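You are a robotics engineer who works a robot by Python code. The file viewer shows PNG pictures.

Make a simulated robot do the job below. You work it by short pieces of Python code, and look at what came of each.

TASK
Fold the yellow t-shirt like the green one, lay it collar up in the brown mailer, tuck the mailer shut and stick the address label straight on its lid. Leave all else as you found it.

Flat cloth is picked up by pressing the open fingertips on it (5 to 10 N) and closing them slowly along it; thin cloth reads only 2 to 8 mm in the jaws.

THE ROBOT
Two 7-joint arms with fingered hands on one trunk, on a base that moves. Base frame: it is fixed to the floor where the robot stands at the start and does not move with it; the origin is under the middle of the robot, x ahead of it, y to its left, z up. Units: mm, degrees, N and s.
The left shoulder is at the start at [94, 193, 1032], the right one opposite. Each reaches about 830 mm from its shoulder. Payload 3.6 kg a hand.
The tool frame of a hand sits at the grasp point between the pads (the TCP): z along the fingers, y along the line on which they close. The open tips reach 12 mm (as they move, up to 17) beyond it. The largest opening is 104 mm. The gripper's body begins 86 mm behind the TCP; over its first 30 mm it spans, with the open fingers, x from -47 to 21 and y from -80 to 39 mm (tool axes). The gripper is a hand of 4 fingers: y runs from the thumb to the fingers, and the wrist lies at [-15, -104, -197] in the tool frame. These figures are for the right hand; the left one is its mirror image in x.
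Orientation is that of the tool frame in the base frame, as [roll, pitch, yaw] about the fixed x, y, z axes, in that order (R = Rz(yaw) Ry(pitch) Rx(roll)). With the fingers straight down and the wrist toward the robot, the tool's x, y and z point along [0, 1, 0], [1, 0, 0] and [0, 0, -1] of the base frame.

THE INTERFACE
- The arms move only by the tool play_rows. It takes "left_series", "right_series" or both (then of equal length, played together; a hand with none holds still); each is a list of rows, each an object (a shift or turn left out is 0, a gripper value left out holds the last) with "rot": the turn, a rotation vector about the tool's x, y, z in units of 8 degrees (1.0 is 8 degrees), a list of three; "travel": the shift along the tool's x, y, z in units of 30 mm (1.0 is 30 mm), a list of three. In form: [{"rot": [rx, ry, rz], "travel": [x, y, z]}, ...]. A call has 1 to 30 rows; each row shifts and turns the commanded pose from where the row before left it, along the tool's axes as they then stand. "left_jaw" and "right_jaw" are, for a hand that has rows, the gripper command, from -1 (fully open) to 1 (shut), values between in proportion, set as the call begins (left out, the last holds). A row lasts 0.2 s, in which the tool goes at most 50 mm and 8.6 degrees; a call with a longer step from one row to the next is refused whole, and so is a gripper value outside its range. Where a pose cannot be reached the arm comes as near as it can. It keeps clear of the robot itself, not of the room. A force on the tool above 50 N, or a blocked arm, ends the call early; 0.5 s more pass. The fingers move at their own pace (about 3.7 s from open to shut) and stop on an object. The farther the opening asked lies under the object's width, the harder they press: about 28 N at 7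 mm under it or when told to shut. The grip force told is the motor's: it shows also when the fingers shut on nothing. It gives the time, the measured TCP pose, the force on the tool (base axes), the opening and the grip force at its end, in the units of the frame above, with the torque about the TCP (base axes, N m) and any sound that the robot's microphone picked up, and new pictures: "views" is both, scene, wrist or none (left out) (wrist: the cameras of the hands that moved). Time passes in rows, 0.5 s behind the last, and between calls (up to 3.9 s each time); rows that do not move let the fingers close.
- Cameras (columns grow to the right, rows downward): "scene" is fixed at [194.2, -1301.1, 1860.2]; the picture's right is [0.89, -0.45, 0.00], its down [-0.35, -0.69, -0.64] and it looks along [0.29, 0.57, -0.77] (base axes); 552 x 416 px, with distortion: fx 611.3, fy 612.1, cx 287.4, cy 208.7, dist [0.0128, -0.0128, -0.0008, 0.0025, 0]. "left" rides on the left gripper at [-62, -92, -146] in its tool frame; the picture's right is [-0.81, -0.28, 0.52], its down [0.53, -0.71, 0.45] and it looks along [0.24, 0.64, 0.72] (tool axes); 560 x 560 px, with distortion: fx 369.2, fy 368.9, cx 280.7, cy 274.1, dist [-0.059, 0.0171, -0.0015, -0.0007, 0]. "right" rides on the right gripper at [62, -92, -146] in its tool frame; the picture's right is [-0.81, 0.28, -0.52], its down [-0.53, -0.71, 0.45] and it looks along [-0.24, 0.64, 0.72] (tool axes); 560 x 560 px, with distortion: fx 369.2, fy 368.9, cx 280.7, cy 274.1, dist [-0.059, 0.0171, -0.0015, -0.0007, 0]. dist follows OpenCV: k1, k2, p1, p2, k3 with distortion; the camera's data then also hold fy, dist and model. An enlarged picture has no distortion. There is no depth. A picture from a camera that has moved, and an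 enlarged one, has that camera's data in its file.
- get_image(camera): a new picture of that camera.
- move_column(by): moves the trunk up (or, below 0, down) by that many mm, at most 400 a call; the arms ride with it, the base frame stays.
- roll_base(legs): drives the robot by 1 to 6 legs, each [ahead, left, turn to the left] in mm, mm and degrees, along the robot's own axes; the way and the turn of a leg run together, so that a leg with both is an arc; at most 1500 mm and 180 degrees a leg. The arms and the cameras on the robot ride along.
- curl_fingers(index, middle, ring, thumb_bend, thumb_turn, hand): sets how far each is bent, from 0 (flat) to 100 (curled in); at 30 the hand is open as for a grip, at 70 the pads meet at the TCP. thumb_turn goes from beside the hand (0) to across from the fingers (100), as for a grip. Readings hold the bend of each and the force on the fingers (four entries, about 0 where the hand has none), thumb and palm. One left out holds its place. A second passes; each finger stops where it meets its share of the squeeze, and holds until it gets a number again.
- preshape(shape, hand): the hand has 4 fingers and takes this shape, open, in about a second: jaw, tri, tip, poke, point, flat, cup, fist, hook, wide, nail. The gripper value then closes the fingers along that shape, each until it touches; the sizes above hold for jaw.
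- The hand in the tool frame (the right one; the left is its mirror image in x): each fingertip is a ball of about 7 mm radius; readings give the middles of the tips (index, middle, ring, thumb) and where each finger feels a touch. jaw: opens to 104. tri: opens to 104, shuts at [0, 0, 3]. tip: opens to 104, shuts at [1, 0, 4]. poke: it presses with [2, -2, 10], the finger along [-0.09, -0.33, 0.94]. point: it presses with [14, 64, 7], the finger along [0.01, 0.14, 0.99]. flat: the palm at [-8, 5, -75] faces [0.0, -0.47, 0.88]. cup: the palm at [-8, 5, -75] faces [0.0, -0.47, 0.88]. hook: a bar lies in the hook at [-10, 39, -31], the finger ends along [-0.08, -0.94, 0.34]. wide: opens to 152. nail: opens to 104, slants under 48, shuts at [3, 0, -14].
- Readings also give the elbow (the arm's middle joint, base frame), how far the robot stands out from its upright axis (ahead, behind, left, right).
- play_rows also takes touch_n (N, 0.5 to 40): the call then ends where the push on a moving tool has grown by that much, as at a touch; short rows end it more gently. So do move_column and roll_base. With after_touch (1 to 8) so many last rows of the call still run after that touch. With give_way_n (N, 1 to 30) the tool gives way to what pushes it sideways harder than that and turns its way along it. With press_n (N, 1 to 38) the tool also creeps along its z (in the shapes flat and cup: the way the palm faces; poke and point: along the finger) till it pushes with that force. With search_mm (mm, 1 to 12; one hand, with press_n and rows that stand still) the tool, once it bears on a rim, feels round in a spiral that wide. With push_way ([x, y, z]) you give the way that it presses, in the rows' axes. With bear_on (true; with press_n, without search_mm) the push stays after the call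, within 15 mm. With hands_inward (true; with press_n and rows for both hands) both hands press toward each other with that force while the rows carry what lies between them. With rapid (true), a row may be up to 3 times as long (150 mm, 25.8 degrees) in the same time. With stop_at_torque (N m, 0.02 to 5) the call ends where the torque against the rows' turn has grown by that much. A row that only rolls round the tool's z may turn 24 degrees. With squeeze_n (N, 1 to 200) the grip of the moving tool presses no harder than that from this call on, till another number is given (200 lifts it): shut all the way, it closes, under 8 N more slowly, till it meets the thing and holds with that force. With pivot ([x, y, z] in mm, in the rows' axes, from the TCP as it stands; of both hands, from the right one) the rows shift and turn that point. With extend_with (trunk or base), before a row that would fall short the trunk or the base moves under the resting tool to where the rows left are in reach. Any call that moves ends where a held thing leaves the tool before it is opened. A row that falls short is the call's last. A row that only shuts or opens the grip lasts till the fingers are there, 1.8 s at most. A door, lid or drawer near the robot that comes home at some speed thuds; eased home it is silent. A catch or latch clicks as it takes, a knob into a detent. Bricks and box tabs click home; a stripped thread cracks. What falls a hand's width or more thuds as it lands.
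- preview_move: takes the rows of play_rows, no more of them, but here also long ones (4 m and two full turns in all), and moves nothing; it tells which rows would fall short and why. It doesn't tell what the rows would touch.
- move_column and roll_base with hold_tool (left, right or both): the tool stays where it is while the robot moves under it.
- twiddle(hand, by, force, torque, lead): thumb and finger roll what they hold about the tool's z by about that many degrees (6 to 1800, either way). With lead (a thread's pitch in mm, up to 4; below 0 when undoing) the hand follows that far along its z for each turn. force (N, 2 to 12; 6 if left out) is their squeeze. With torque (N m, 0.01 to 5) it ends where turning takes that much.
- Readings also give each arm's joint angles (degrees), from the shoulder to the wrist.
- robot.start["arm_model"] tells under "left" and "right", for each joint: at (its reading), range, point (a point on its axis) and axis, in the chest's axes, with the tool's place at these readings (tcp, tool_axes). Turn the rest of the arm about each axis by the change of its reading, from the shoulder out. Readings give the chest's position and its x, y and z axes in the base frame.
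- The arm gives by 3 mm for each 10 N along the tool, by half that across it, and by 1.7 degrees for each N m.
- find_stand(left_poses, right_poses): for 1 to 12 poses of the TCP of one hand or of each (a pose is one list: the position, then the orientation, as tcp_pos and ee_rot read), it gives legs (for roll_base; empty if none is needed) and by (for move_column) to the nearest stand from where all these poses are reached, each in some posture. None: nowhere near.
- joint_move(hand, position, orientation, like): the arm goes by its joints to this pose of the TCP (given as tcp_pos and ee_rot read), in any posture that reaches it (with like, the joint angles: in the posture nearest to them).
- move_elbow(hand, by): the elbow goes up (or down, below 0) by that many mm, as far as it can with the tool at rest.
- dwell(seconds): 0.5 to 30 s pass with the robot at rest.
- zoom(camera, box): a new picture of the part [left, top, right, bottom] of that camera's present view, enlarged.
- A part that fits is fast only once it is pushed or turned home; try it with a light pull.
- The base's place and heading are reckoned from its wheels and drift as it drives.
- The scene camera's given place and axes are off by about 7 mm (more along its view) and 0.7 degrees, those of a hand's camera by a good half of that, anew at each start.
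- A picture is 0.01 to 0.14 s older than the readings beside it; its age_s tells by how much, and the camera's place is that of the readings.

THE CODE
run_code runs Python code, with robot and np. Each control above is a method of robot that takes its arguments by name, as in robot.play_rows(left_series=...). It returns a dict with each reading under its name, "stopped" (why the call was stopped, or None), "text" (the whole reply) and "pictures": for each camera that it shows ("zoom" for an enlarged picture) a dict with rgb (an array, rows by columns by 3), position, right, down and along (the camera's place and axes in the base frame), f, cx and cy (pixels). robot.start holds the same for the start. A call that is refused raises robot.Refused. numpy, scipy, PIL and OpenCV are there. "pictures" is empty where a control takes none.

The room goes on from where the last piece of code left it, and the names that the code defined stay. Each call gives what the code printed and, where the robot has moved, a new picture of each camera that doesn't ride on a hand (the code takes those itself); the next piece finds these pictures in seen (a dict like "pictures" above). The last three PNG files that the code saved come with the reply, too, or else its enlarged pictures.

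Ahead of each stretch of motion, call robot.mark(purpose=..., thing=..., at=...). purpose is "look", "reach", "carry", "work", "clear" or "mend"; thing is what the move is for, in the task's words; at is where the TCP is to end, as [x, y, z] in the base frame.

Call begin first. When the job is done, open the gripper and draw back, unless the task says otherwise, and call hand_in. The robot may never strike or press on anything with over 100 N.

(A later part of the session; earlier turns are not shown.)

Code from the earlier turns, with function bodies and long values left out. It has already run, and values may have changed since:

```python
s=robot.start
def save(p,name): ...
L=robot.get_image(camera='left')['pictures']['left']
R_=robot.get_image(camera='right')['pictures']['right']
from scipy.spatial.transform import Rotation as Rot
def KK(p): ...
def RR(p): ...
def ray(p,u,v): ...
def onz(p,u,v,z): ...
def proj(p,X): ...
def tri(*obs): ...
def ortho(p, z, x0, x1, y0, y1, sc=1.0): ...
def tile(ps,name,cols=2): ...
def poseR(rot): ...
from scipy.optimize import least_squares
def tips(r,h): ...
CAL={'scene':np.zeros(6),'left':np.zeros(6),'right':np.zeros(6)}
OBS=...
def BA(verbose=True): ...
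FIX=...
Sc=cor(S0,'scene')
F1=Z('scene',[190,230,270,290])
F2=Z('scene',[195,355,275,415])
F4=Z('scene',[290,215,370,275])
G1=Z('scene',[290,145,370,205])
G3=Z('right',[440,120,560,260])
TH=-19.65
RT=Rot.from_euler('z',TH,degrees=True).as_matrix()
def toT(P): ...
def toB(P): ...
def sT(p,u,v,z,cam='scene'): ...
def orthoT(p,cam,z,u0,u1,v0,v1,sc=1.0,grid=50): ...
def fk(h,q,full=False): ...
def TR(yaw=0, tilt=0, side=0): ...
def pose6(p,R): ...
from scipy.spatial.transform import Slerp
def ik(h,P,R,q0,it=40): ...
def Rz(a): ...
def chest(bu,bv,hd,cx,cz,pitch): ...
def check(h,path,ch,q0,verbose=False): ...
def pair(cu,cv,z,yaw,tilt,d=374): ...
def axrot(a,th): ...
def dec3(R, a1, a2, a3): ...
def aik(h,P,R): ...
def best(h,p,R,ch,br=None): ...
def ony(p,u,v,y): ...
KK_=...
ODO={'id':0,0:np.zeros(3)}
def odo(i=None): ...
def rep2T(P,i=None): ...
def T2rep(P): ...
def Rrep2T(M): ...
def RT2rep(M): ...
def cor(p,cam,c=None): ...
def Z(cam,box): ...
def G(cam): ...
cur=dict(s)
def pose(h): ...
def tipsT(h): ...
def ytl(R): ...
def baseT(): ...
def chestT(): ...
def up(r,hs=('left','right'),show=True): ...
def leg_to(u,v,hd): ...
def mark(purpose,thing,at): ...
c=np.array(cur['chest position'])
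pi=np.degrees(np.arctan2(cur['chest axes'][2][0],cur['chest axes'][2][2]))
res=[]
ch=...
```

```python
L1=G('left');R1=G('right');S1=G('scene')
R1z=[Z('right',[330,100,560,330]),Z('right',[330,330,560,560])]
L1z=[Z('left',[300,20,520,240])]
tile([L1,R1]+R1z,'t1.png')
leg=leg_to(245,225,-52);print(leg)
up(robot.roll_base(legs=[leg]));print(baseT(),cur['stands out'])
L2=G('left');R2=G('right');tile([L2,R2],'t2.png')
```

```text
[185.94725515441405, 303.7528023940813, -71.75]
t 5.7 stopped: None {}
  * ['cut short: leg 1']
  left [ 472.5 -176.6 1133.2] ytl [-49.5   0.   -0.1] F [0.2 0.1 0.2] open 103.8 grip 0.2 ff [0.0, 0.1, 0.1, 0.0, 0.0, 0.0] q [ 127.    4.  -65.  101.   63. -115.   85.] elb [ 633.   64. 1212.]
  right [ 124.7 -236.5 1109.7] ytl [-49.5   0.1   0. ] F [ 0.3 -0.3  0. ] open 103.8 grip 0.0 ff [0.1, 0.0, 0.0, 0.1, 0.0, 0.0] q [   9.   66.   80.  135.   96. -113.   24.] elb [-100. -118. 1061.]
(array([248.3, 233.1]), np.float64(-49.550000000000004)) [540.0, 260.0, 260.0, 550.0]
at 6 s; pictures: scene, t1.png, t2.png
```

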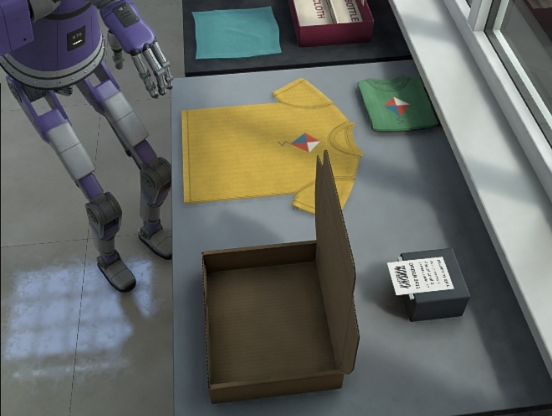

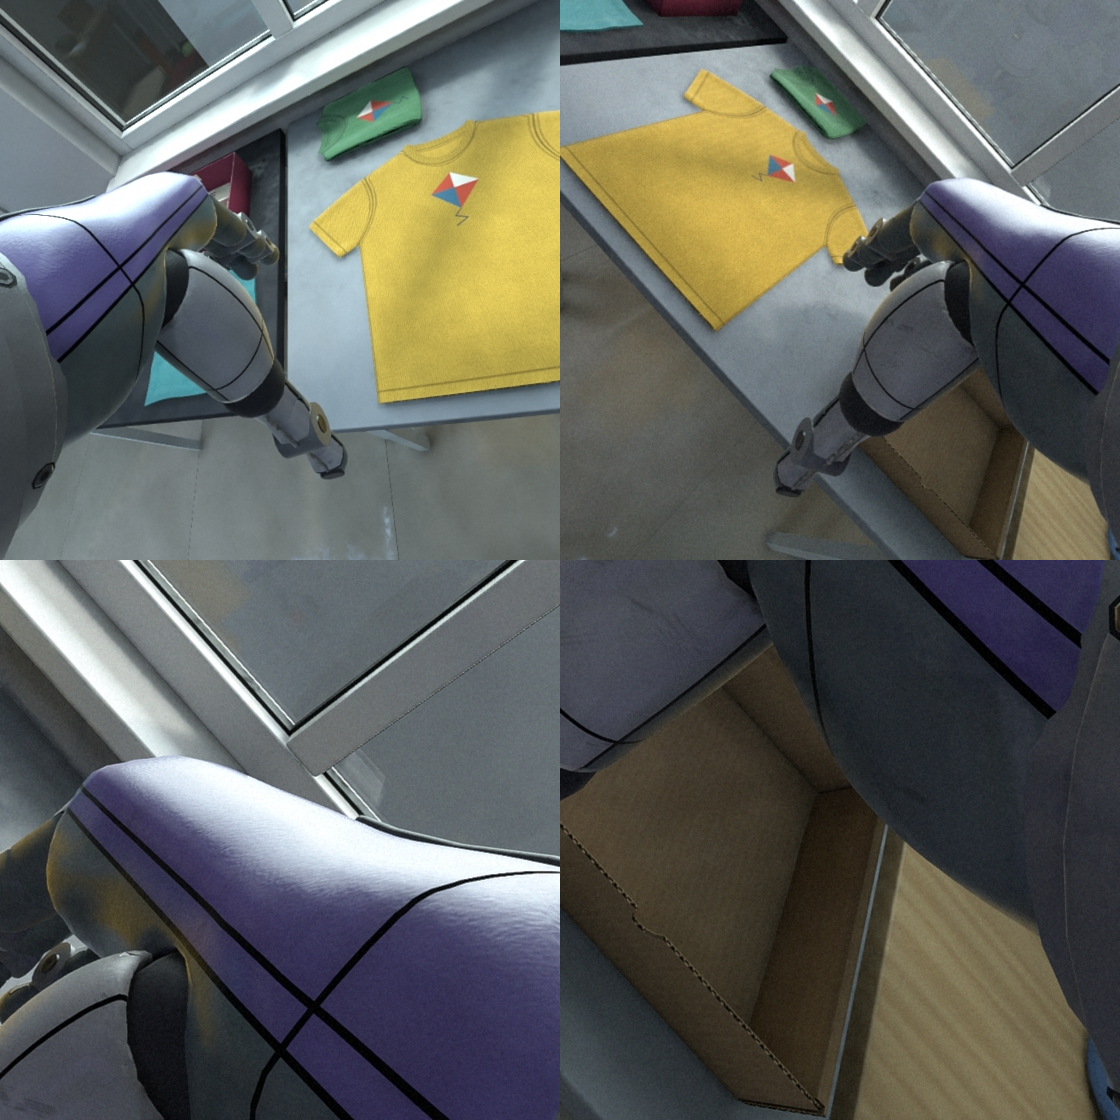

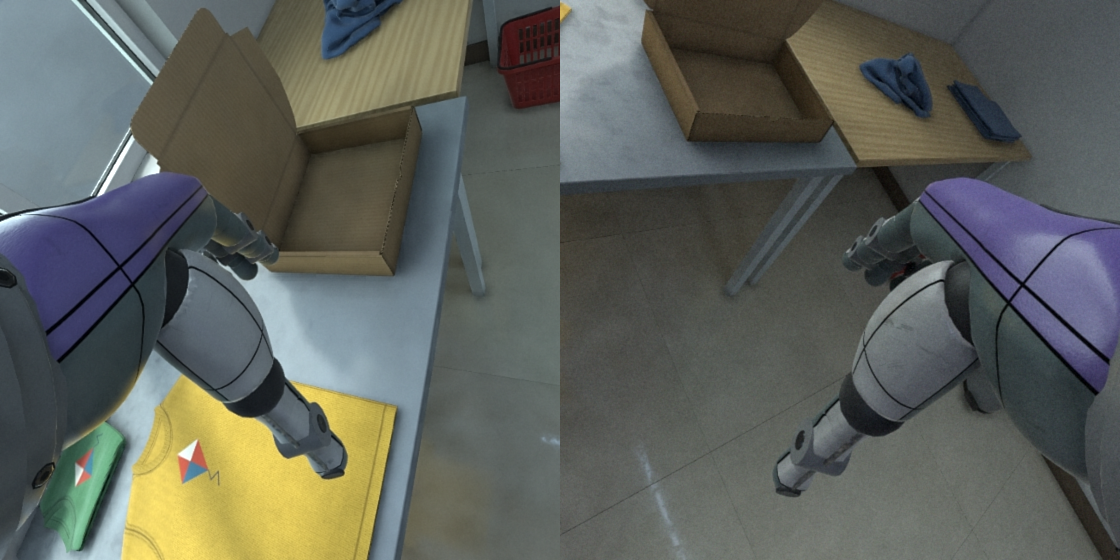

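```python
print(cur['text'][:300])
ODO['id']=1;ODO[1]=np.zeros(3);L2['odo']=1;R2['odo']=1
J1=Z('left',[120,0,330,210]);J2=Z('left',[260,90,460,290]);J3=Z('left',[140,410,260,530]);J4=Z('left',[340,360,440,460])
tile([J1,J2,J3,J4],'t1.png')
J5=Z('right',[60,0,200,150]);J6=Z('right',[180,20,320,180]);J7=Z('left',[30,410,150,560]);J8=Z('scene',[60,0,260,300])
tile([J5,J6,J7,J8],'t2.png')
```

```text
time: 5.7
left_tcp_pos: [385.6, -325.2, 1133.2]
left_ee_rot: [180.0, 0.1, 20.9]
left_force: [0.2, 0.0, 0.2]
left_torque: [0.02, 0.03, -0.02]
left_opening: 103.8
left_gripper_force: 0.2
left_shape: jaw
left_bend: [30.0, 30.0, 30.0, 30.0, 97.0]
left_finger forces: [0.0, 0.1, 0.1, 0.0, 0.0, 0.0]
left_f
at 6 s; pictures: t1.png, t2.png
```

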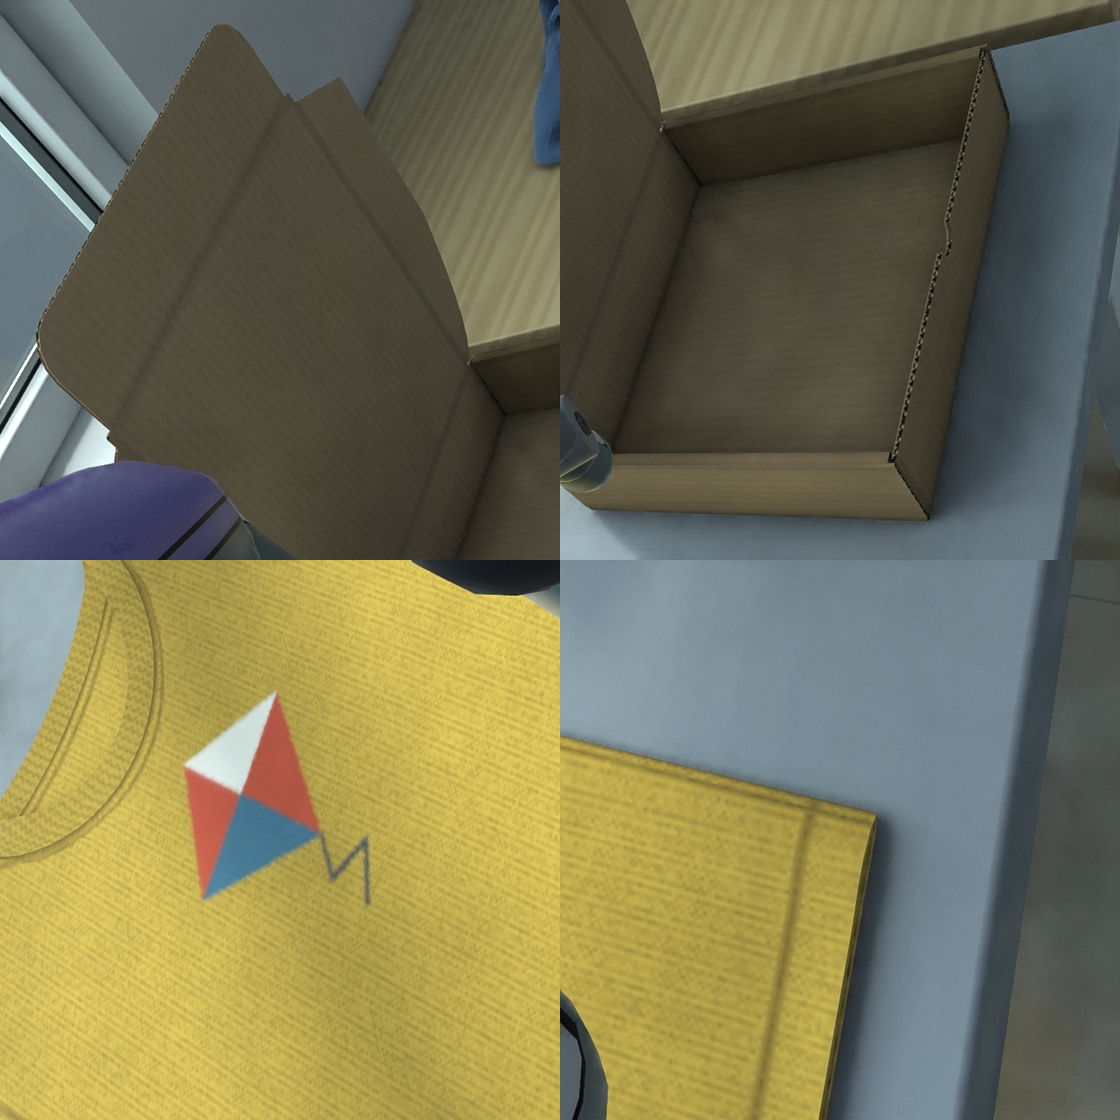

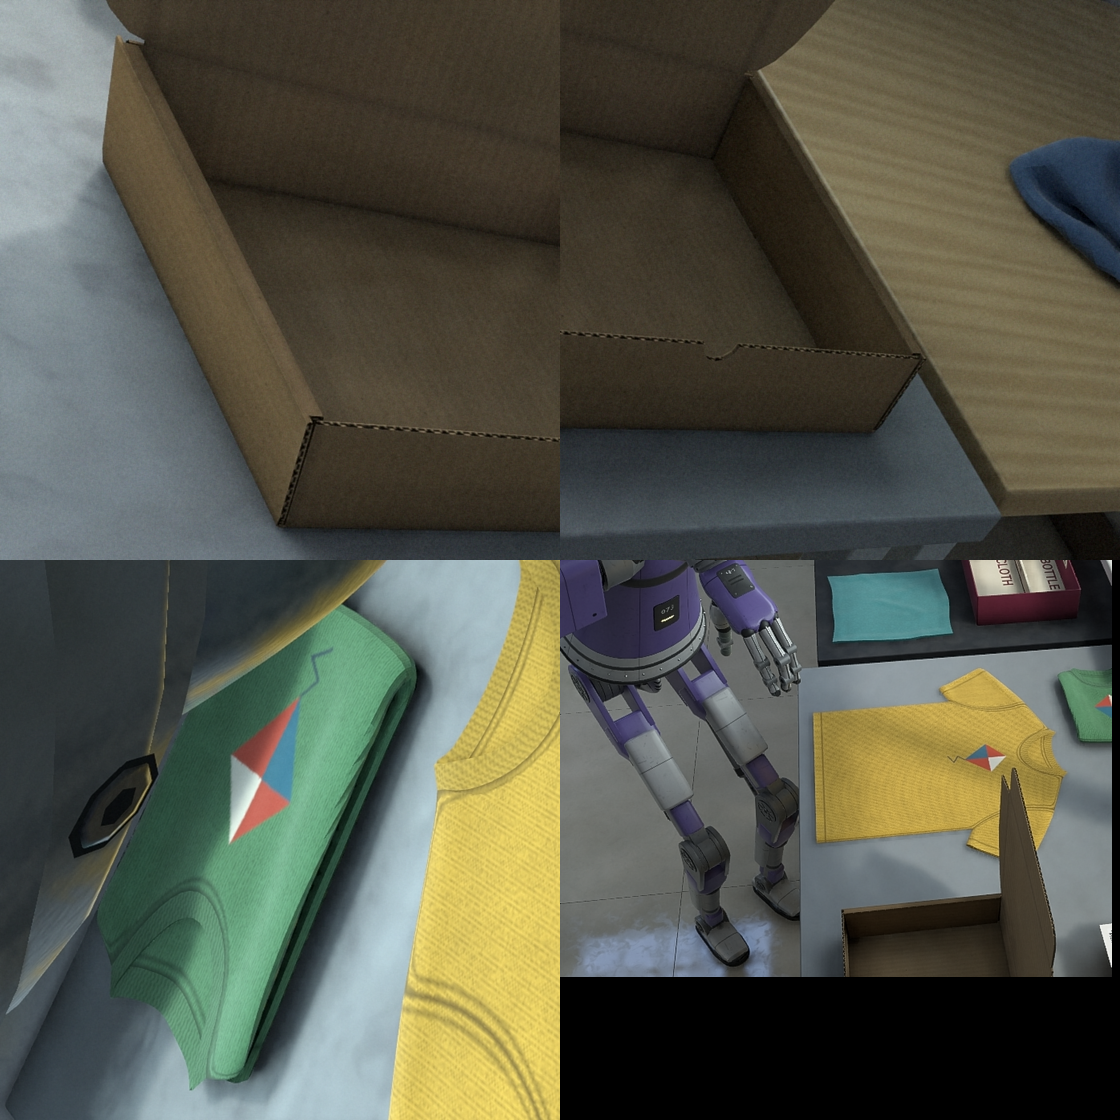

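```python
OBS['ktop'].append(('left',J3,183,767-560));OBS['kbot'].append(('left',J3,321,833-560));OBS['kL'].append(('left',J3,203,901-560));OBS['kR'].append(('left',J3,277,690-560));OBS['kC'].append(('left',J3,242,794-560));OBS['tail'].append(('left',J3,368,904-560))
OBS['hemR'].append(('left',J4,876-560,815-560));OBS['colL'].append(('left',J7,435,764-560))
OBS['gtop'].append(('left',J7,229,845-560));OBS['gC'].append(('left',J7,262,777-560));OBS['gbot'].append(('left',J7,300,696-560));OBS['gL'].append(('left',J7,290,803-560));OBS['gcolL'].append(('left',J7,191,1090-560))
OBS['bFLt']=[('scene',F1,80,150),('left',J2,889-560,463),('right',J5,309,417)]
OBS['bFRt']=[('scene',F2,642-552,236),('left',J2,987-560,46),('right',J6,925-560,355)]
OBS['bFLb']=[('left',J2,928-560,520),('right',J5,277,526)]
OBS['bFRb']=[('scene',F2,671-552,340),('left',J2,1009-560,121),('right',J6,877-560,432)]
OBS['bBLt']=[('scene',F4,734-552,590-417),('right',J5,117,37)]
OBS['flapL']=[('scene',G1,187,68),('right',G3,450,696-560)]
def BA(verbose=True,free=None):
    names=list(OBS);X0=[tri(*[(cor(p,c),u,v) for c,p,u,v in OBS[n]])[0] for n in names]
    oids=[k for k in ODO if k not in('id',0)];no=18+3*len(oids)
    def f(x):
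        cal={'scene':x[:6],'left':x[6:12],'right':x[12:18]};X=x[no:].reshape(-1,3);r=[]
        for j,k in enumerate(oids): ODO[k]=x[18+3*j:21+3*j];r+=list(ODO[k]/[30,30,3])
        for c,(sa,sp) in (('scene',(0.5,6)),('left',(0.3,2.5)),('right',(0.3,2.5))):
            r+=list(cal[c][:3]/sa)+list(cal[c][3:]/sp)
        cache={}
        def pr(c,p,P):
            if id(p) not in cache: cache[id(p)]=cor(p,c,cal[c])
            q=cache[id(p)];return proj(q,P)[0],np.linalg.norm(P-q['position'])/q['f']
        for n,P in zip(names,X):
            for c,p,u,v in OBS[n]:
                uv,k=pr(c,p,P);r+=list((uv-[u,v])*k/0.7)
        for c,p,u,v,P in FIX:
            uv,k=pr(c,p,P);r+=list((uv-[u,v])*k/1.5)
        return np.array(r)
    x0=np.concatenate([CAL['scene'],CAL['left'],CAL['right']]+[ODO[k] for k in oids]+[np.ravel(X0)])
    o=least_squares(f,x0,loss='soft_l1',f_scale=2,max_nfev=30)
    x=o.x;f(x);CAL.update({'scene':x[:6],'left':x[6:12],'right':x[12:18]})
    PT=dict(zip(names,x[no:].reshape(-1,3)))
    if verbose:
        print({k:np.round(v,2).tolist() for k,v in CAL.items()},{k:np.round(ODO[k],2).tolist() for k in oids},'rms',np.sqrt(np.mean(o.fun**2)),np.abs(o.fun).max())
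        for n in names: print(n,toT(PT[n]))
    return PT
PT=BA()
def onu(p,cam,u,v,U):
    o,r=ray(cor(p,cam),u,v);o=toT(o);r=toT(r);return o+r*(U-o[0])/r[0]
for n,(u,v) in {'lid corner R':(290,95),'R shoulder':(297,103),'flapR top':(340,78),'flapR knee':(424,215),'flapR bot':(468,350),'tuck top R':(205,38),'tuck side R':(240,35),'tuck top L':(38,325),'tuck side L':(48,368),'lid corner L':(107,437),'crease mid':(200,255),'hinge':(435,465),'sidecrease':(380,225)}.items(): print(n,onu(J1,'left',u,v,781))
print(baseT())
```

```text
{'scene': [0.54, 0.14, 0.2, 1.2, -5.88, 5.03], 'left': [-0.14, 0.24, 0.12, -2.49, 2.11, -6.1], 'right': [-0.1, 0.27, 0.01, 0.35, -1.65, 0.91]} {1: [-6.06, 8.58, -1.88]} rms 0.5253139011988249 2.440977251396034
ktop [848.4 -37.7 783.4]
kbot [772.6 -37.9 783. ]
kL [816.   -1.4 782.9]
kR [815.4 -74.3 783.2]
kC [815.1 -37.7 783.4]
tail [742.4 -25.4 783.2]
colL [951.7  15.9 781.2]
colR [951.4 -91.6 781.1]
hemL [501.3 127.8 783.6]
hemR [ 501.1 -204.   783.4]
pitL [763.5 129.8 782.4]
slL1 [747.6 164.9 784.1]
slL2 [835.9 220.8 784.4]
gtop [1071.2   96.1  794.1]
gC [1071.    62.3  792.7]
gbot [1070.2   19.   791.6]
gL [1034.8   63.3  794.3]
gcolL [1022.9  191.4  788.7]
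bFLt [ 542.8 -393.5  846.5]
bFRt [ 542.  -690.1  844.4]
bFLb [ 542.6 -393.6  780.7]
bFRb [ 542.8 -691.5  780.1]
bBLt [ 780.7 -392.6  844.4]
flapL [ 780.9 -351.7 1052. ]
lid corner R [ 781.  -682.3 1075. ]
R shoulder [ 781.  -683.7 1068.7]
flapR top [ 781.  -734.9 1050.2]
flapR knee [ 781.  -735.1  942. ]
flapR bot [ 781.  -691.9  849.2]
tuck top R [ 781.  -647.5 1134. ]
tuck side R [ 781.  -674.4 1118.4]
tuck top L [ 781.  -427.8 1134. ]
tuck side L [ 781.  -413.4 1120.2]
lid corner L [ 781.  -406.1 1078.1]
crease mid [ 781.  -538.  1078.9]
hinge [ 781.  -582.9  840.1]
sidecrease [ 781.  -685.9  974.5]
(array([247.2, 230.8]), np.float64(-51.42663614590942))
at 6 s; pictures: none, as the robot has not moved
```

```python
from scipy.interpolate import CubicSpline,PchipInterpolator
from scipy.spatial.transform import RotationSpline
def curve(keys,ts=None):
    P=np.array([k[0] for k in keys],float);Rs=Rot.from_matrix(np.array([k[1] for k in keys]))
    if ts is None: ts=np.linspace(0,1,len(keys))
    if len(keys)==2:
        sl=Slerp(ts,Rs);return lambda t:(P[0]+(P[1]-P[0])*t,sl(t).as_matrix())
    cp=PchipInterpolator(ts,P);rv=(Rs[len(keys)//2].inv()*Rs).as_rotvec();cr=PchipInterpolator(ts,rv);Rm=Rs[len(keys)//2]
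    return lambda t:(cp(t),(Rm*Rot.from_rotvec(cr(t))).as_matrix())
def rows_of(poses):
    out=[]
    for (p0,R0),(p1,R1) in zip(poses[:-1],poses[1:]):
        out.append({'travel':[float(x) for x in R0.T@(p1-p0)/30],'rot':[float(x) for x in np.degrees(Rot.from_matrix(R0.T@R1).as_rotvec())/8]})
    return out
def plan(L=None,R=None,step=40,ang=7,ease=True,nmin=1,start=None):
    ks={h:[(start or {}).get(h,pose(h))]+[(np.array(p,float),M) for p,M in k] for h,k in(('left',L),('right',R)) if k is not None}
    def seg(k): return np.array([max(np.linalg.norm(b[0]-a[0])/step,np.degrees(Rot.from_matrix(a[1].T@b[1]).magnitude())/ang,1e-3) for a,b in zip(k[:-1],k[1:])])
    w=np.max([seg(k) for k in ks.values()],0);ts=np.concatenate([[0],np.cumsum(w)])/w.sum();ts[-1]=1
    cs={h:curve(k,ts) for h,k in ks.items()}
    n=max(nmin,int(np.ceil(w.sum())))
    while True:
        wt=np.ones(n)
        if ease and n>=5: wt[0]=wt[-1]=0.4;wt[1]=wt[-2]=0.8
        t=np.clip(np.concatenate([[0],np.cumsum(wt)])/wt.sum(),0,1)
        ps={h:[c(x) for x in t] for h,c in cs.items()};rw={h:rows_of(p) for h,p in ps.items()}
        if all(np.linalg.norm(r['travel'])*30<=min(49,step*1.2) and np.linalg.norm(r['rot'])*8<=min(8.5,ang*1.2) for v in rw.values() for r in v): break
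        n+=1
    plan.last=ps
    return {h+'_series':v for h,v in rw.items()}
def prev(kw):
    r=robot.preview_move(**kw);print('preview',len(list(kw.values())[0]),'rows:',r['text'][:900]);return r
def go(kw,**o):
    hs=[k[:-7] for k in kw];n=len(list(kw.values())[0])
    for i in range(0,n,30):
        r=up(robot.play_rows(**{k:v[i:i+30] for k,v in kw.items()},**o),hs,show=(i+30>=n))
        if r['stopped']: 
            if i+30<n: up(r,hs)
            break
    return r
def still(n,hs=('left','right')): return {h+'_series':[{'travel':[0,0,0],'rot':[0,0,0]} for _ in range(n)] for h in hs}
def jaw(mm): return float(np.clip(1-2*mm/104,-1,1))
kw=plan(L=[([760,-135,1000],TR(-75)),([900,-122,835],TR(-90))],R=[([430,-165,980],TR(-75)),([528,-122,835],TR(-90))])
prev(kw)
```

```text
preview 16 rows: right hand would fall short: row 3, 4, 5, 6, 7, 8, 9, 10, 11, 12, 13, 14, 15, 16 (row 3: joint 4 at its end (1 is at the shoulder); short by 23.0 mm and 1.0 degrees; another posture of the arm reaches the last pose; with extend_with the robot looks for a place from which the rows are in reach)
left fingertips at the last pose, as now bent (base frame): [[803.0, -453.0, 832.0], [819.0, -459.0, 831.0], [835.0, -465.0, 835.0], [845.0, -343.0, 833.0]]
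right fingertips at the last pose, as now bent (base frame): [[460.0, -343.0, 833.0], [444.0, -339.0, 832.0], [428.0, -333.0, 836.0], [490.0, -230.0, 834.0]]
at 6 s; pictures: scene
```

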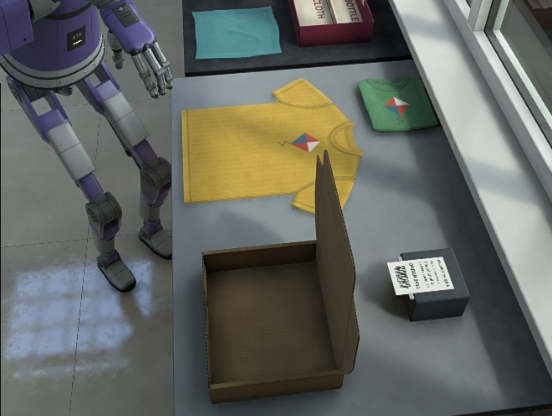

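```python
kw=plan(L=[([680,-160,1020],TR(-65)),([850,-130,910],TR(-83)),([900,-122,835],TR(-90))],R=[([330,-290,980],TR(-58)),([490,-200,880],TR(-80)),([528,-122,835],TR(-90))])
prev(kw)
Lk=[([680,-160,1020],TR(-65)),([850,-130,910],TR(-83)),([900,-122,835],TR(-90))]+[k[0] for k in KK_]
Rk=[([330,-290,980],TR(-58)),([490,-200,880],TR(-80)),([528,-122,835],TR(-90))]+[k[1] for k in KK_]
k2=plan(L=Lk,R=Rk,step=48,ang=8.4,ease=False)
n=len(k2['left_series']);print(n)
def longrows(h,keys): return {h+'_series':rows_of([pose(h)]+[(np.array(p,float),M) for p,M in keys])}
prev({**longrows('left',Lk),**longrows('right',Rk)})
```

```text
preview 15 rows: right hand would fall short: row 12, 13, 14, 15 (row 12: joint 1, 2 at its end (1 is at the shoulder); short by 20.0 mm and 2.0 degrees; another posture of the arm reaches the last pose; with extend_with the robot looks for a place from which the rows are in reach)
left fingertips at the last pose, as now bent (base frame): [[803.0, -453.0, 832.0], [819.0, -459.0, 831.0], [835.0, -465.0, 835.0], [845.0, -343.0, 833.0]]
right fingertips at the last pose, as now bent (base frame): [[460.0, -343.0, 832.0], [444.0, -339.0, 831.0], [428.0, -333.0, 835.0], [490.0, -230.0, 833.0]]
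27
preview 7 rows: right hand would fall short: row 2, 3, 4, 5, 6, 7 (row 2: joint 1, 2 at its end (1 is at the shoulder); short by 15.0 mm and 2.0 degrees; the last pose is in reach with the trunk moved by 50.0 mm; with extend_with the robot looks for a place from which the rows are in reach)
left fingertips at the last pose, as now bent (base frame): [[833.0, -374.0, 1186.0], [850.0, -370.0, 1186.0], [865.0, -362.0, 1189.0], [819.0, -307.0, 1091.0]]
right fingertips at the last pose, as now bent (base frame): [[488.0, -481.0, 1186.0], [472.0, -487.0, 1187.0], [455.0, -489.0, 1189.0], [462.0, -418.0, 1091.0]]
at 6 s; pictures: scene
```

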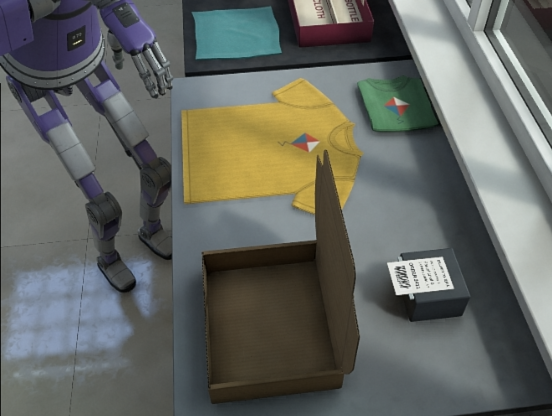

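```python
Lk=[([680,-160,1020],TR(-65)),([850,-130,910],TR(-83)),([900,-122,835],TR(-90))]
for Rk in ([([250,-330,900],TR(-45,10)),([450,-200,850],TR(-55,10)),([528,-122,835],TR(-90))],
           [([330,-330,950],TR(-35,15)),([500,-150,880],TR(-40,10)),([528,-122,835],TR(-90))],
           [([350,-350,1000],TR(-20,0)),([520,-130,900],TR(-20,0)),([528,-122,835],TR(-90))],
           [([380,-380,950],TR(-50,20)),([540,-230,870],TR(-60,15)),([528,-122,835],TR(-90))]):
    r=robot.preview_move(**plan(R=Rk));print(r['text'][:260],'\n')
ch=chestT()
for z in (790,835,870):
    print(best('right',[528,-122,z],TR(-90),ch,-1))
```

```text
every row is in reach
right fingertips at the last pose, as now bent (base frame): [[460.0, -343.0, 833.0], [444.0, -339.0, 832.0], [427.0, -334.0, 835.0], [490.0, -230.0, 833.0]] 

right hand would fall short: row 19, 20, 21, 22, 23, 24, 25 (row 19: joint 1, 2 at its end (1 is at the shoulder); short by 8.0 mm and 3.0 degrees; another posture of the arm reaches the last pose; with extend_with the robot looks for a place from which the ro 

Traceback (most recent call last):
  File "code21", line 7, in <module>
    r=robot.preview_move(**plan(R=Rk));print(r['text'][:260],'\n')
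Refused: the rows must be a list of 1 to 30 entries
at 6 s; pictures: scene
```

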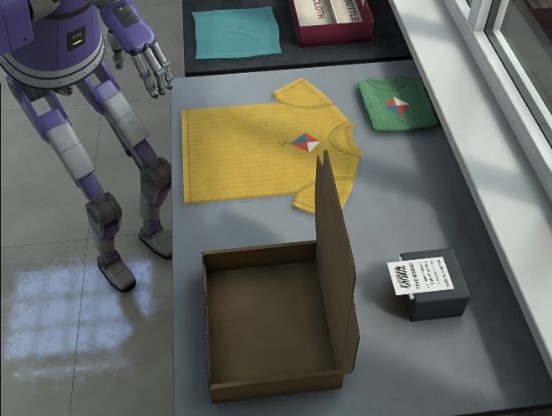

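```python
Rk=[([250,-330,900],TR(-45,10)),([450,-200,850],TR(-55,10)),([528,-122,835],TR(-90))]
kw=plan(L=Lk,R=Rk);ps=plan.last;prev(kw)
def prev_more(ps,more,every=1):
    kw={}
    for h in ps:
        a=list(ps[h]);a=a[:-1][::every]+[a[-1]]
        kw[h+'_series']=rows_of(a+[(np.array(p,float),M) for p,M in more[h]])
    return prev(kw)
prev_more(ps,{'left':[k[0] for k in KK_],'right':[k[1] for k in KK_]})
for alt in ([pair(715,-120,790,-90,0),pair(715,-130,900,-85,10),pair(730,-150,1030,-70,25),pair(740,-170,1140,-55,40)],
            [pair(715,-120,790,-90,0),pair(715,-130,900,-85,15),pair(720,-150,1000,-70,30),pair(720,-150,1040,-60,35)]):
    prev_more(ps,{'left':[k[0] for k in alt],'right':[k[1] for k in alt]})
```

```text
preview 20 rows: every row is in reach
left fingertips at the last pose, as now bent (base frame): [[803.0, -453.0, 832.0], [819.0, -459.0, 831.0], [835.0, -465.0, 835.0], [845.0, -343.0, 833.0]]
right fingertips at the last pose, as now bent (base frame): [[460.0, -343.0, 833.0], [444.0, -339.0, 832.0], [427.0, -334.0, 835.0], [490.0, -230.0, 833.0]]
preview 24 rows: every row is in reach
left fingertips at the last pose, as now bent (base frame): [[833.0, -373.0, 1186.0], [850.0, -370.0, 1186.0], [865.0, -362.0, 1189.0], [819.0, -307.0, 1091.0]]
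right fingertips at the last pose, as now bent (base frame): [[487.0, -481.0, 1186.0], [471.0, -487.0, 1187.0], [454.0, -489.0, 1189.0], [461.0, -418.0, 1091.0]]
preview 24 rows: every row is in reach
left fingertips at the last pose, as now bent (base frame): [[846.0, -387.0, 1175.0], [863.0, -383.0, 1175.0], [879.0, -376.0, 1179.0], [825.0, -299.0, 1101.0]]
right fingertips at the last pose, as now bent (base frame): [[500.0, -494.0, 1176.0], [484.0, -501.0, 1175.0], [467.0, -503.0, 1178.0], [467.0, -410.0, 1101.0]]
preview 24 rows: every row is in reach
left fingertips at the last pose, as now bent (base frame): [[834.0, -381.0, 1071.0], [851.0, -379.0, 1071.0], [867.0, -373.0, 1074.0], [820.0, -285.0, 1004.0]]
right fingertips at the last pose, as now bent (base frame): [[480.0, -458.0, 1071.0], [463.0, -463.0, 1071.0], [446.0, -464.0, 1074.0], [453.0, -365.0, 1005.0]]
at 6 s; pictures: scene
```

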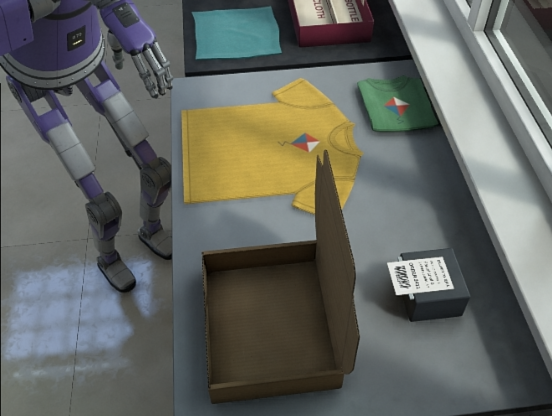

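```python
mark('reach','yellow t-shirt',[900,-122,790])
go(kw,left_jaw=jaw(50),right_jaw=jaw(50))
for h in('left','right'): print(cur[h+'_fingertips'],tipsT(h))
print(cur['chest position'])
L3=G('left');R3=G('right');tile([L3,R3],'t1.png')
tile([orthoT(L3,'left',783,720,1040,-300,20,1.7),orthoT(R3,'right',783,400,720,-300,20,1.7)],'t2.png')
```

```text
t 10.1 stopped: None {}
  * ["left joints allow a turn about the tool's z of: [10.0, -120.0]", "right joints allow a turn about the tool's z of: [10.0, -280.0]"]
  left [ 901.  -122.1  834.8] ytl [-89.9   0.1   0.1] F [-0.1 -0.1  0.3] open 49.6 grip 0.0 ff [0.1, 0.1, 0.0, 0.1, 0.0, 0.0] q [ 98.  36. -67.  41.  97. -55. -45.] elb [ 725.  197. 1071.]
  right [ 528.8 -122.7  835.4] ytl [-90.3  -0.    0.2] F [ 0.6 -0.3  0. ] open 49.6 grip 0.1 ff [0.0, 0.0, 0.0, 0.1, 0.1, 0.1] q [  46.  -13.  -39.  108.  -39. -115.   58.] elb [275.  23. 875.]
[[-5.4, 32.0, 3.4], [10.3, 31.4, 3.6], [26.8, 32.7, -0.5], [0.4, -32.8, 2.9]] [[ 895.6 -154.2  831.4]
 [ 911.3 -153.5  831.3]
 [ 927.8 -154.8  835.4]
 [ 901.3  -89.3  831.8]]
[[5.6, 32.3, 4.3], [-11.0, 32.1, 4.1], [-26.9, 34.3, -0.1], [-0.6, -33.1, 2.8]] [[ 534.2 -155.   831.1]
 [ 517.6 -154.7  831.3]
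 [ 501.7 -156.8  835.4]
 [ 528.3  -89.6  832.6]]
[328.6, 85.9, 1165.3]
at 10 s; pictures: scene, t1.png, t2.png
```

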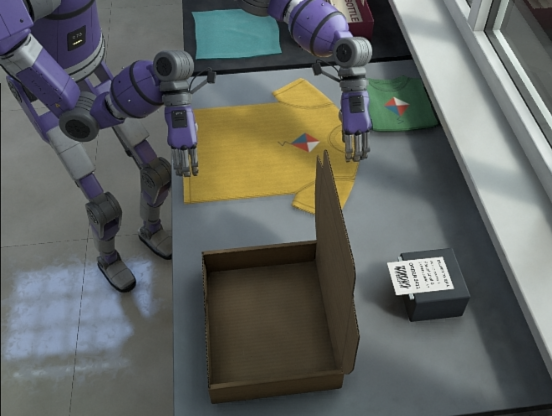

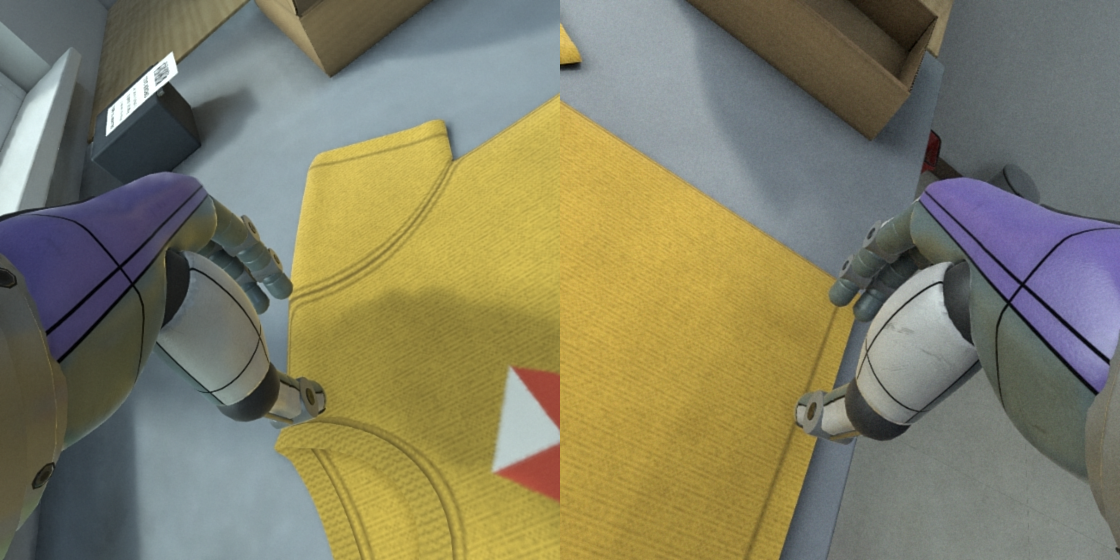

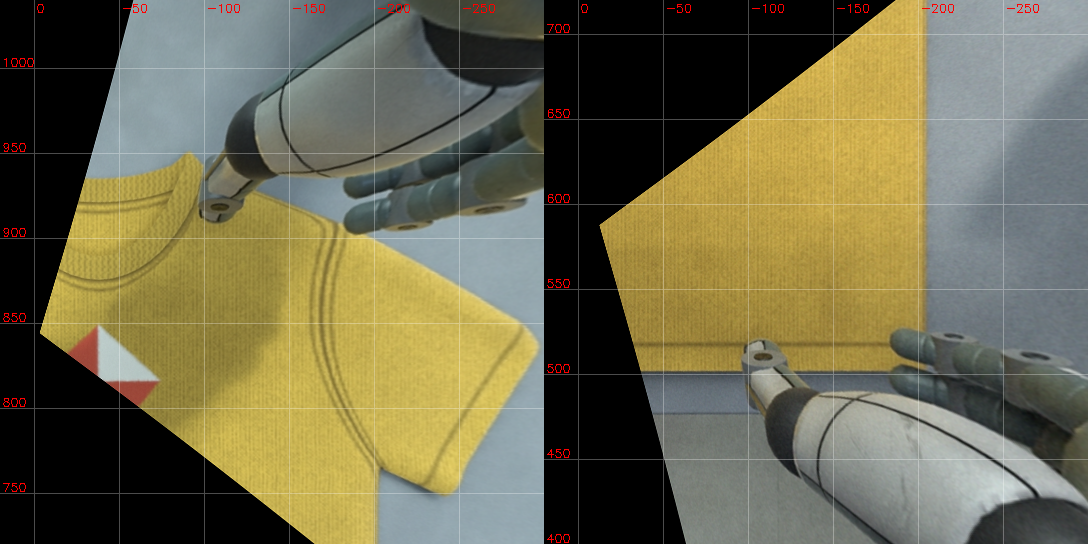

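```python
LB1=Z('left',[75,40,215,180]);save(LB1,'lab.png')
mark('reach','yellow t-shirt',[900,-122,790])
go(plan(L=[([901,-122,798],TR(-90))],R=[([527,-122,798],TR(-90))],step=20))
go(still(5),press_n=7)
for h in('left','right'): print(cur[h+'_fingertips'],tipsT(h))
```

```text
t 11.2 stopped: None {}
  * ["left joints allow a turn about the tool's z of: [0.0, -110.0]", "right joints allow a turn about the tool's z of: [20.0, -280.0]"]
  left [ 900.9 -121.9  797.9] ytl [-89.9   0.1   0.1] F [-0.1  0.3  0.3] open 49.6 grip 0.1 ff [0.0, 0.0, 0.0, 0.1, 0.0, 0.1] q [ 96.  32. -66.  34.  99. -53. -52.] elb [ 715.  182. 1056.]
  right [ 526.3 -121.7  798.2] ytl [-89.8  -0.   -0.3] F [ 0.5 -0.3  0. ] open 49.6 grip 0.1 ff [0.0, 0.0, 0.1, 0.1, 0.0, 0.0] q [  46.   -7.  -44.  105.  -32. -113.   67.] elb [253.   3. 868.]
t 12.5 stopped: None {}
  * ['left_mean force: [0.25, 0.61, 3.79]', 'right_mean force: [0.28, -0.47, 3.93]', "left joints allow a turn about the tool's z of: [0.0, -110.0]", "right joints allow a turn about the tool's z of: [20.0, -280.0]"]
  left [ 900.9 -122.2  792.8] ytl [-89.8   0.3   0.2] F [-0.5  1.1  8.8] open 49.9 grip 0.0 ff [0.0, 0.0, 0.1, 0.0, 0.0, 0.0] q [ 95.  31. -65.  32.  99. -53. -53.] elb [ 712.  177. 1054.]
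  right [ 526.5 -121.3  793.3] ytl [-89.8   0.2  -0.1] F [ 0.8 -0.4  5.9] open 50.2 grip 0.0 ff [0.0, 0.0, 0.0, 0.1, 0.0, 0.0] q [  46.   -7.  -44.  104.  -33. -112.   67.] elb [251.   4. 868.]
[[-5.4, 32.0, 3.4], [10.3, 31.4, 3.6], [26.8, 32.7, -0.5], [0.4, -32.8, 2.9]] [[ 895.6 -154.2  789.5]
 [ 911.3 -153.6  789.4]
 [ 927.8 -154.8  793.6]
 [ 901.2  -89.4  789.7]]
[[5.6, 32.3, 4.3], [-11.0, 32.1, 4.1], [-26.9, 34.3, -0.1], [-0.6, -33.1, 2.8]] [[ 532.2 -153.6  789.1]
 [ 515.6 -153.4  789.3]
 [ 499.7 -155.7  793.6]
 [ 525.8  -88.2  790.4]]
at 13 s; pictures: scene, lab.png
```

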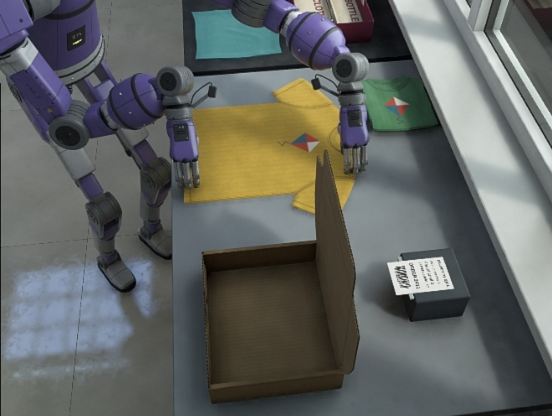

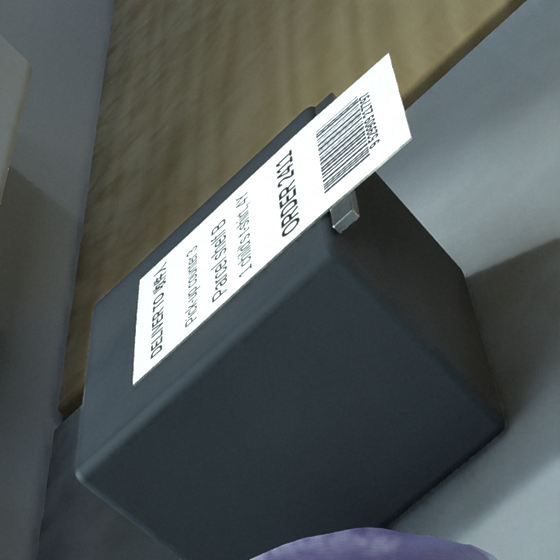

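```python
mark('work','yellow t-shirt',[901,-122,793])
go(still(11),press_n=7,left_jaw=1,right_jaw=1)
for h in('left','right'): print(cur[h+'_fingertips'],tipsT(h))
L4=G('left');R4=G('right');tile([L4,R4,Z('left',[220,270,400,450]),Z('right',[160,270,340,450])],'t1.png')
save(Z('scene',[160,70,390,240]),'t2.png')
```

```text
t 17.4 stopped: None {}
  * ['left_mean force: [0.0, 1.76, 6.88]', 'right_mean force: [0.82, 0.36, 6.65]', "left joints allow a turn about the tool's z of: [0.0, -110.0]", "right joints allow a turn about the tool's z of: [20.0, -280.0]"]
  left [ 900.2 -121.8  793.2] ytl [-89.9   0.1   0.2] F [-0.3  1.5  5.9] open 0.0 grip 27.4 ff [0.0, 0.0, 0.1, 0.1, 0.1, 0.0] q [ 95.  32. -65.  32.  99. -53. -53.] elb [ 712.  178. 1054.]
  right [ 526.7 -121.1  793.3] ytl [-89.8   0.1   0. ] F [0.3 1.7 8.6] open 0.0 grip 27.6 ff [0.0, 0.0, 0.0, 0.0, 0.0, 0.0] q [  46.   -7.  -43.  104.  -33. -112.   67.] elb [251.   5. 867.]
[[-6.1, 2.8, 3.3], [10.2, 2.5, 3.8], [27.7, -0.4, 0.5], [0.2, -11.7, 4.1]] [[ 894.1 -124.7  789.9]
 [ 910.4 -124.3  789.4]
 [ 927.9 -121.4  792.8]
 [ 900.4 -110.2  789.1]]
[[6.6, 3.5, 3.5], [-9.7, 1.2, 3.2], [-26.9, -0.4, 0.8], [0.5, -9.8, 1.9]] [[ 533.3 -124.6  789.8]
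 [ 517.  -122.4  790.1]
 [ 499.8 -120.8  792.5]
 [ 527.2 -111.3  791.4]]
at 17 s; pictures: scene, t1.png, t2.png
```

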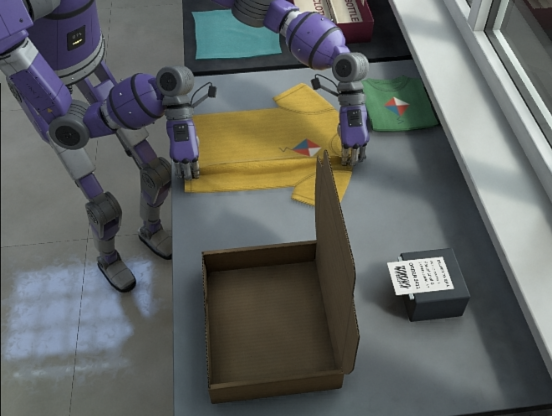

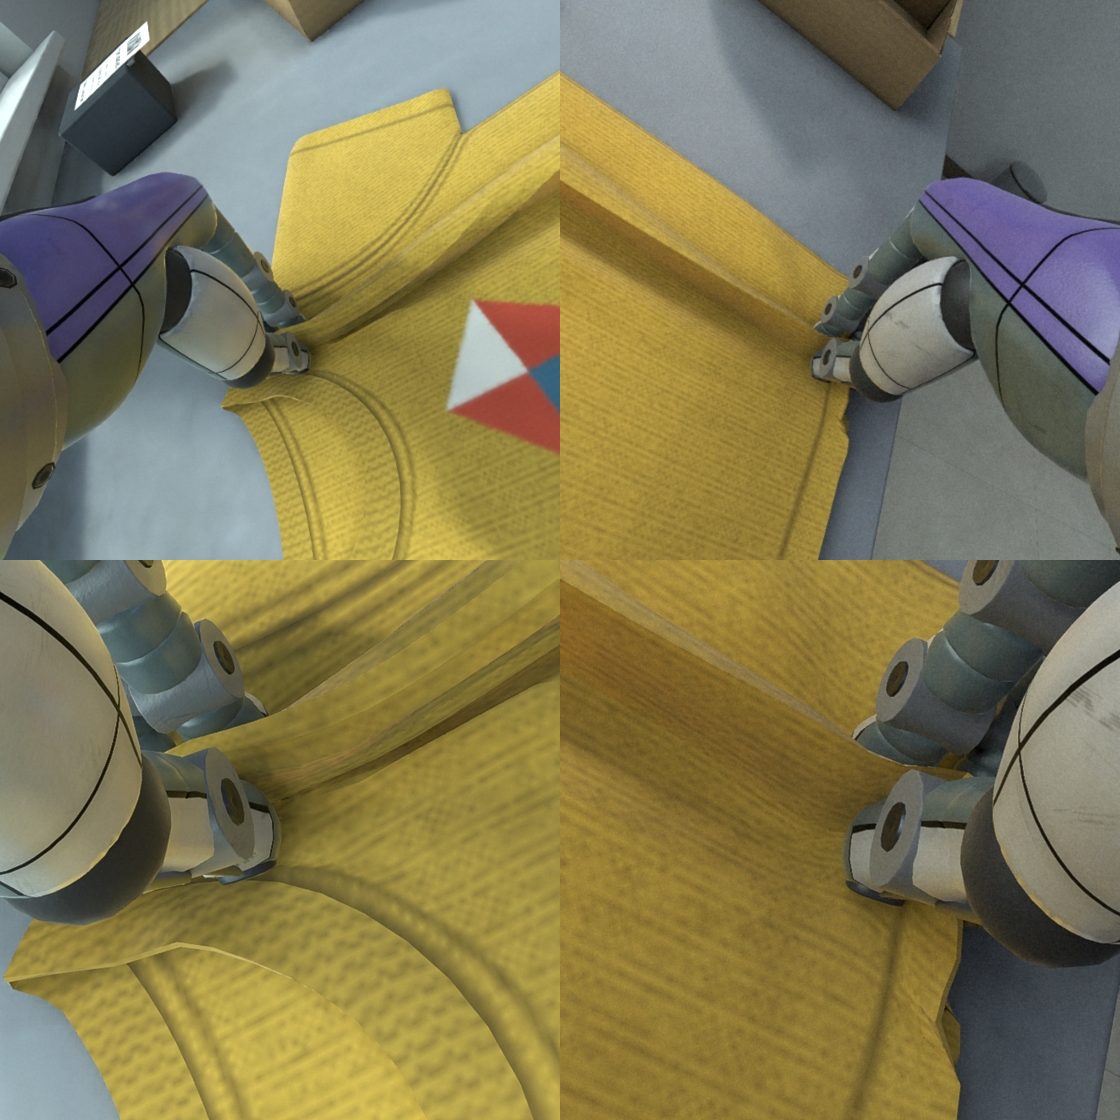

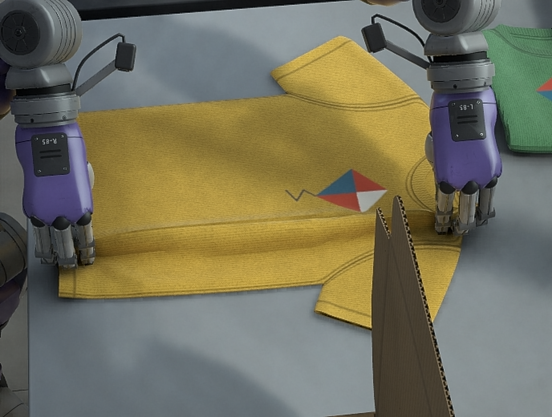

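```python
mark('work','yellow t-shirt',[883,-63,1140])
K1=[pair(713.5,-122,830,-90,2),pair(715,-124,910,-87,12)]
kw=plan(L=[k[0] for k in K1],R=[k[1] for k in K1],step=22);prev(kw)
go(kw)
L5=G('left');R5=G('right');tile([L5,R5,Z('left',[200,250,420,470]),Z('right',[140,250,360,470])],'t1.png')
save(Z('scene',[150,40,390,240]),'t2.png')
```

```text
preview 7 rows: every row is in reach
left fingertips at the last pose, as now bent (base frame): [[824.0, -395.0, 903.0], [840.0, -399.0, 903.0], [857.0, -400.0, 905.0], [833.0, -383.0, 900.0]]
right fingertips at the last pose, as now bent (base frame): [[474.0, -303.0, 903.0], [458.0, -297.0, 903.0], [442.0, -291.0, 905.0], [472.0, -289.0, 901.0]]
t 19.4 stopped: None {}
  * ["left joints allow a turn about the tool's z of: [30.0, -140.0]", "right joints allow a turn about the tool's z of: [10.0, -290.0]"]
  left [ 902.6 -114.6  906.7] ytl [-87.2  11.8  -0.4] F [-0.3  0.4 -0.6] open 0.0 grip 27.6 ff [0.0, 0.0, 0.0, 0.0, 0.0, 0.1] q [ 96.  48. -62.  61. 100. -50. -38.] elb [ 742.  262. 1080.]
  right [ 528.7 -135.   906.4] ytl [-86.8  11.8  -0.2] F [ 0.9 -0.  -0.3] open 0.0 grip 27.9 ff [0.0, 0.0, 0.0, 0.0, 0.0, 0.0] q [  49.  -15.  -42.  113.  -52. -115.   47.] elb [292.  25. 884.]
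at 20 s; pictures: scene, t1.png, t2.png
```

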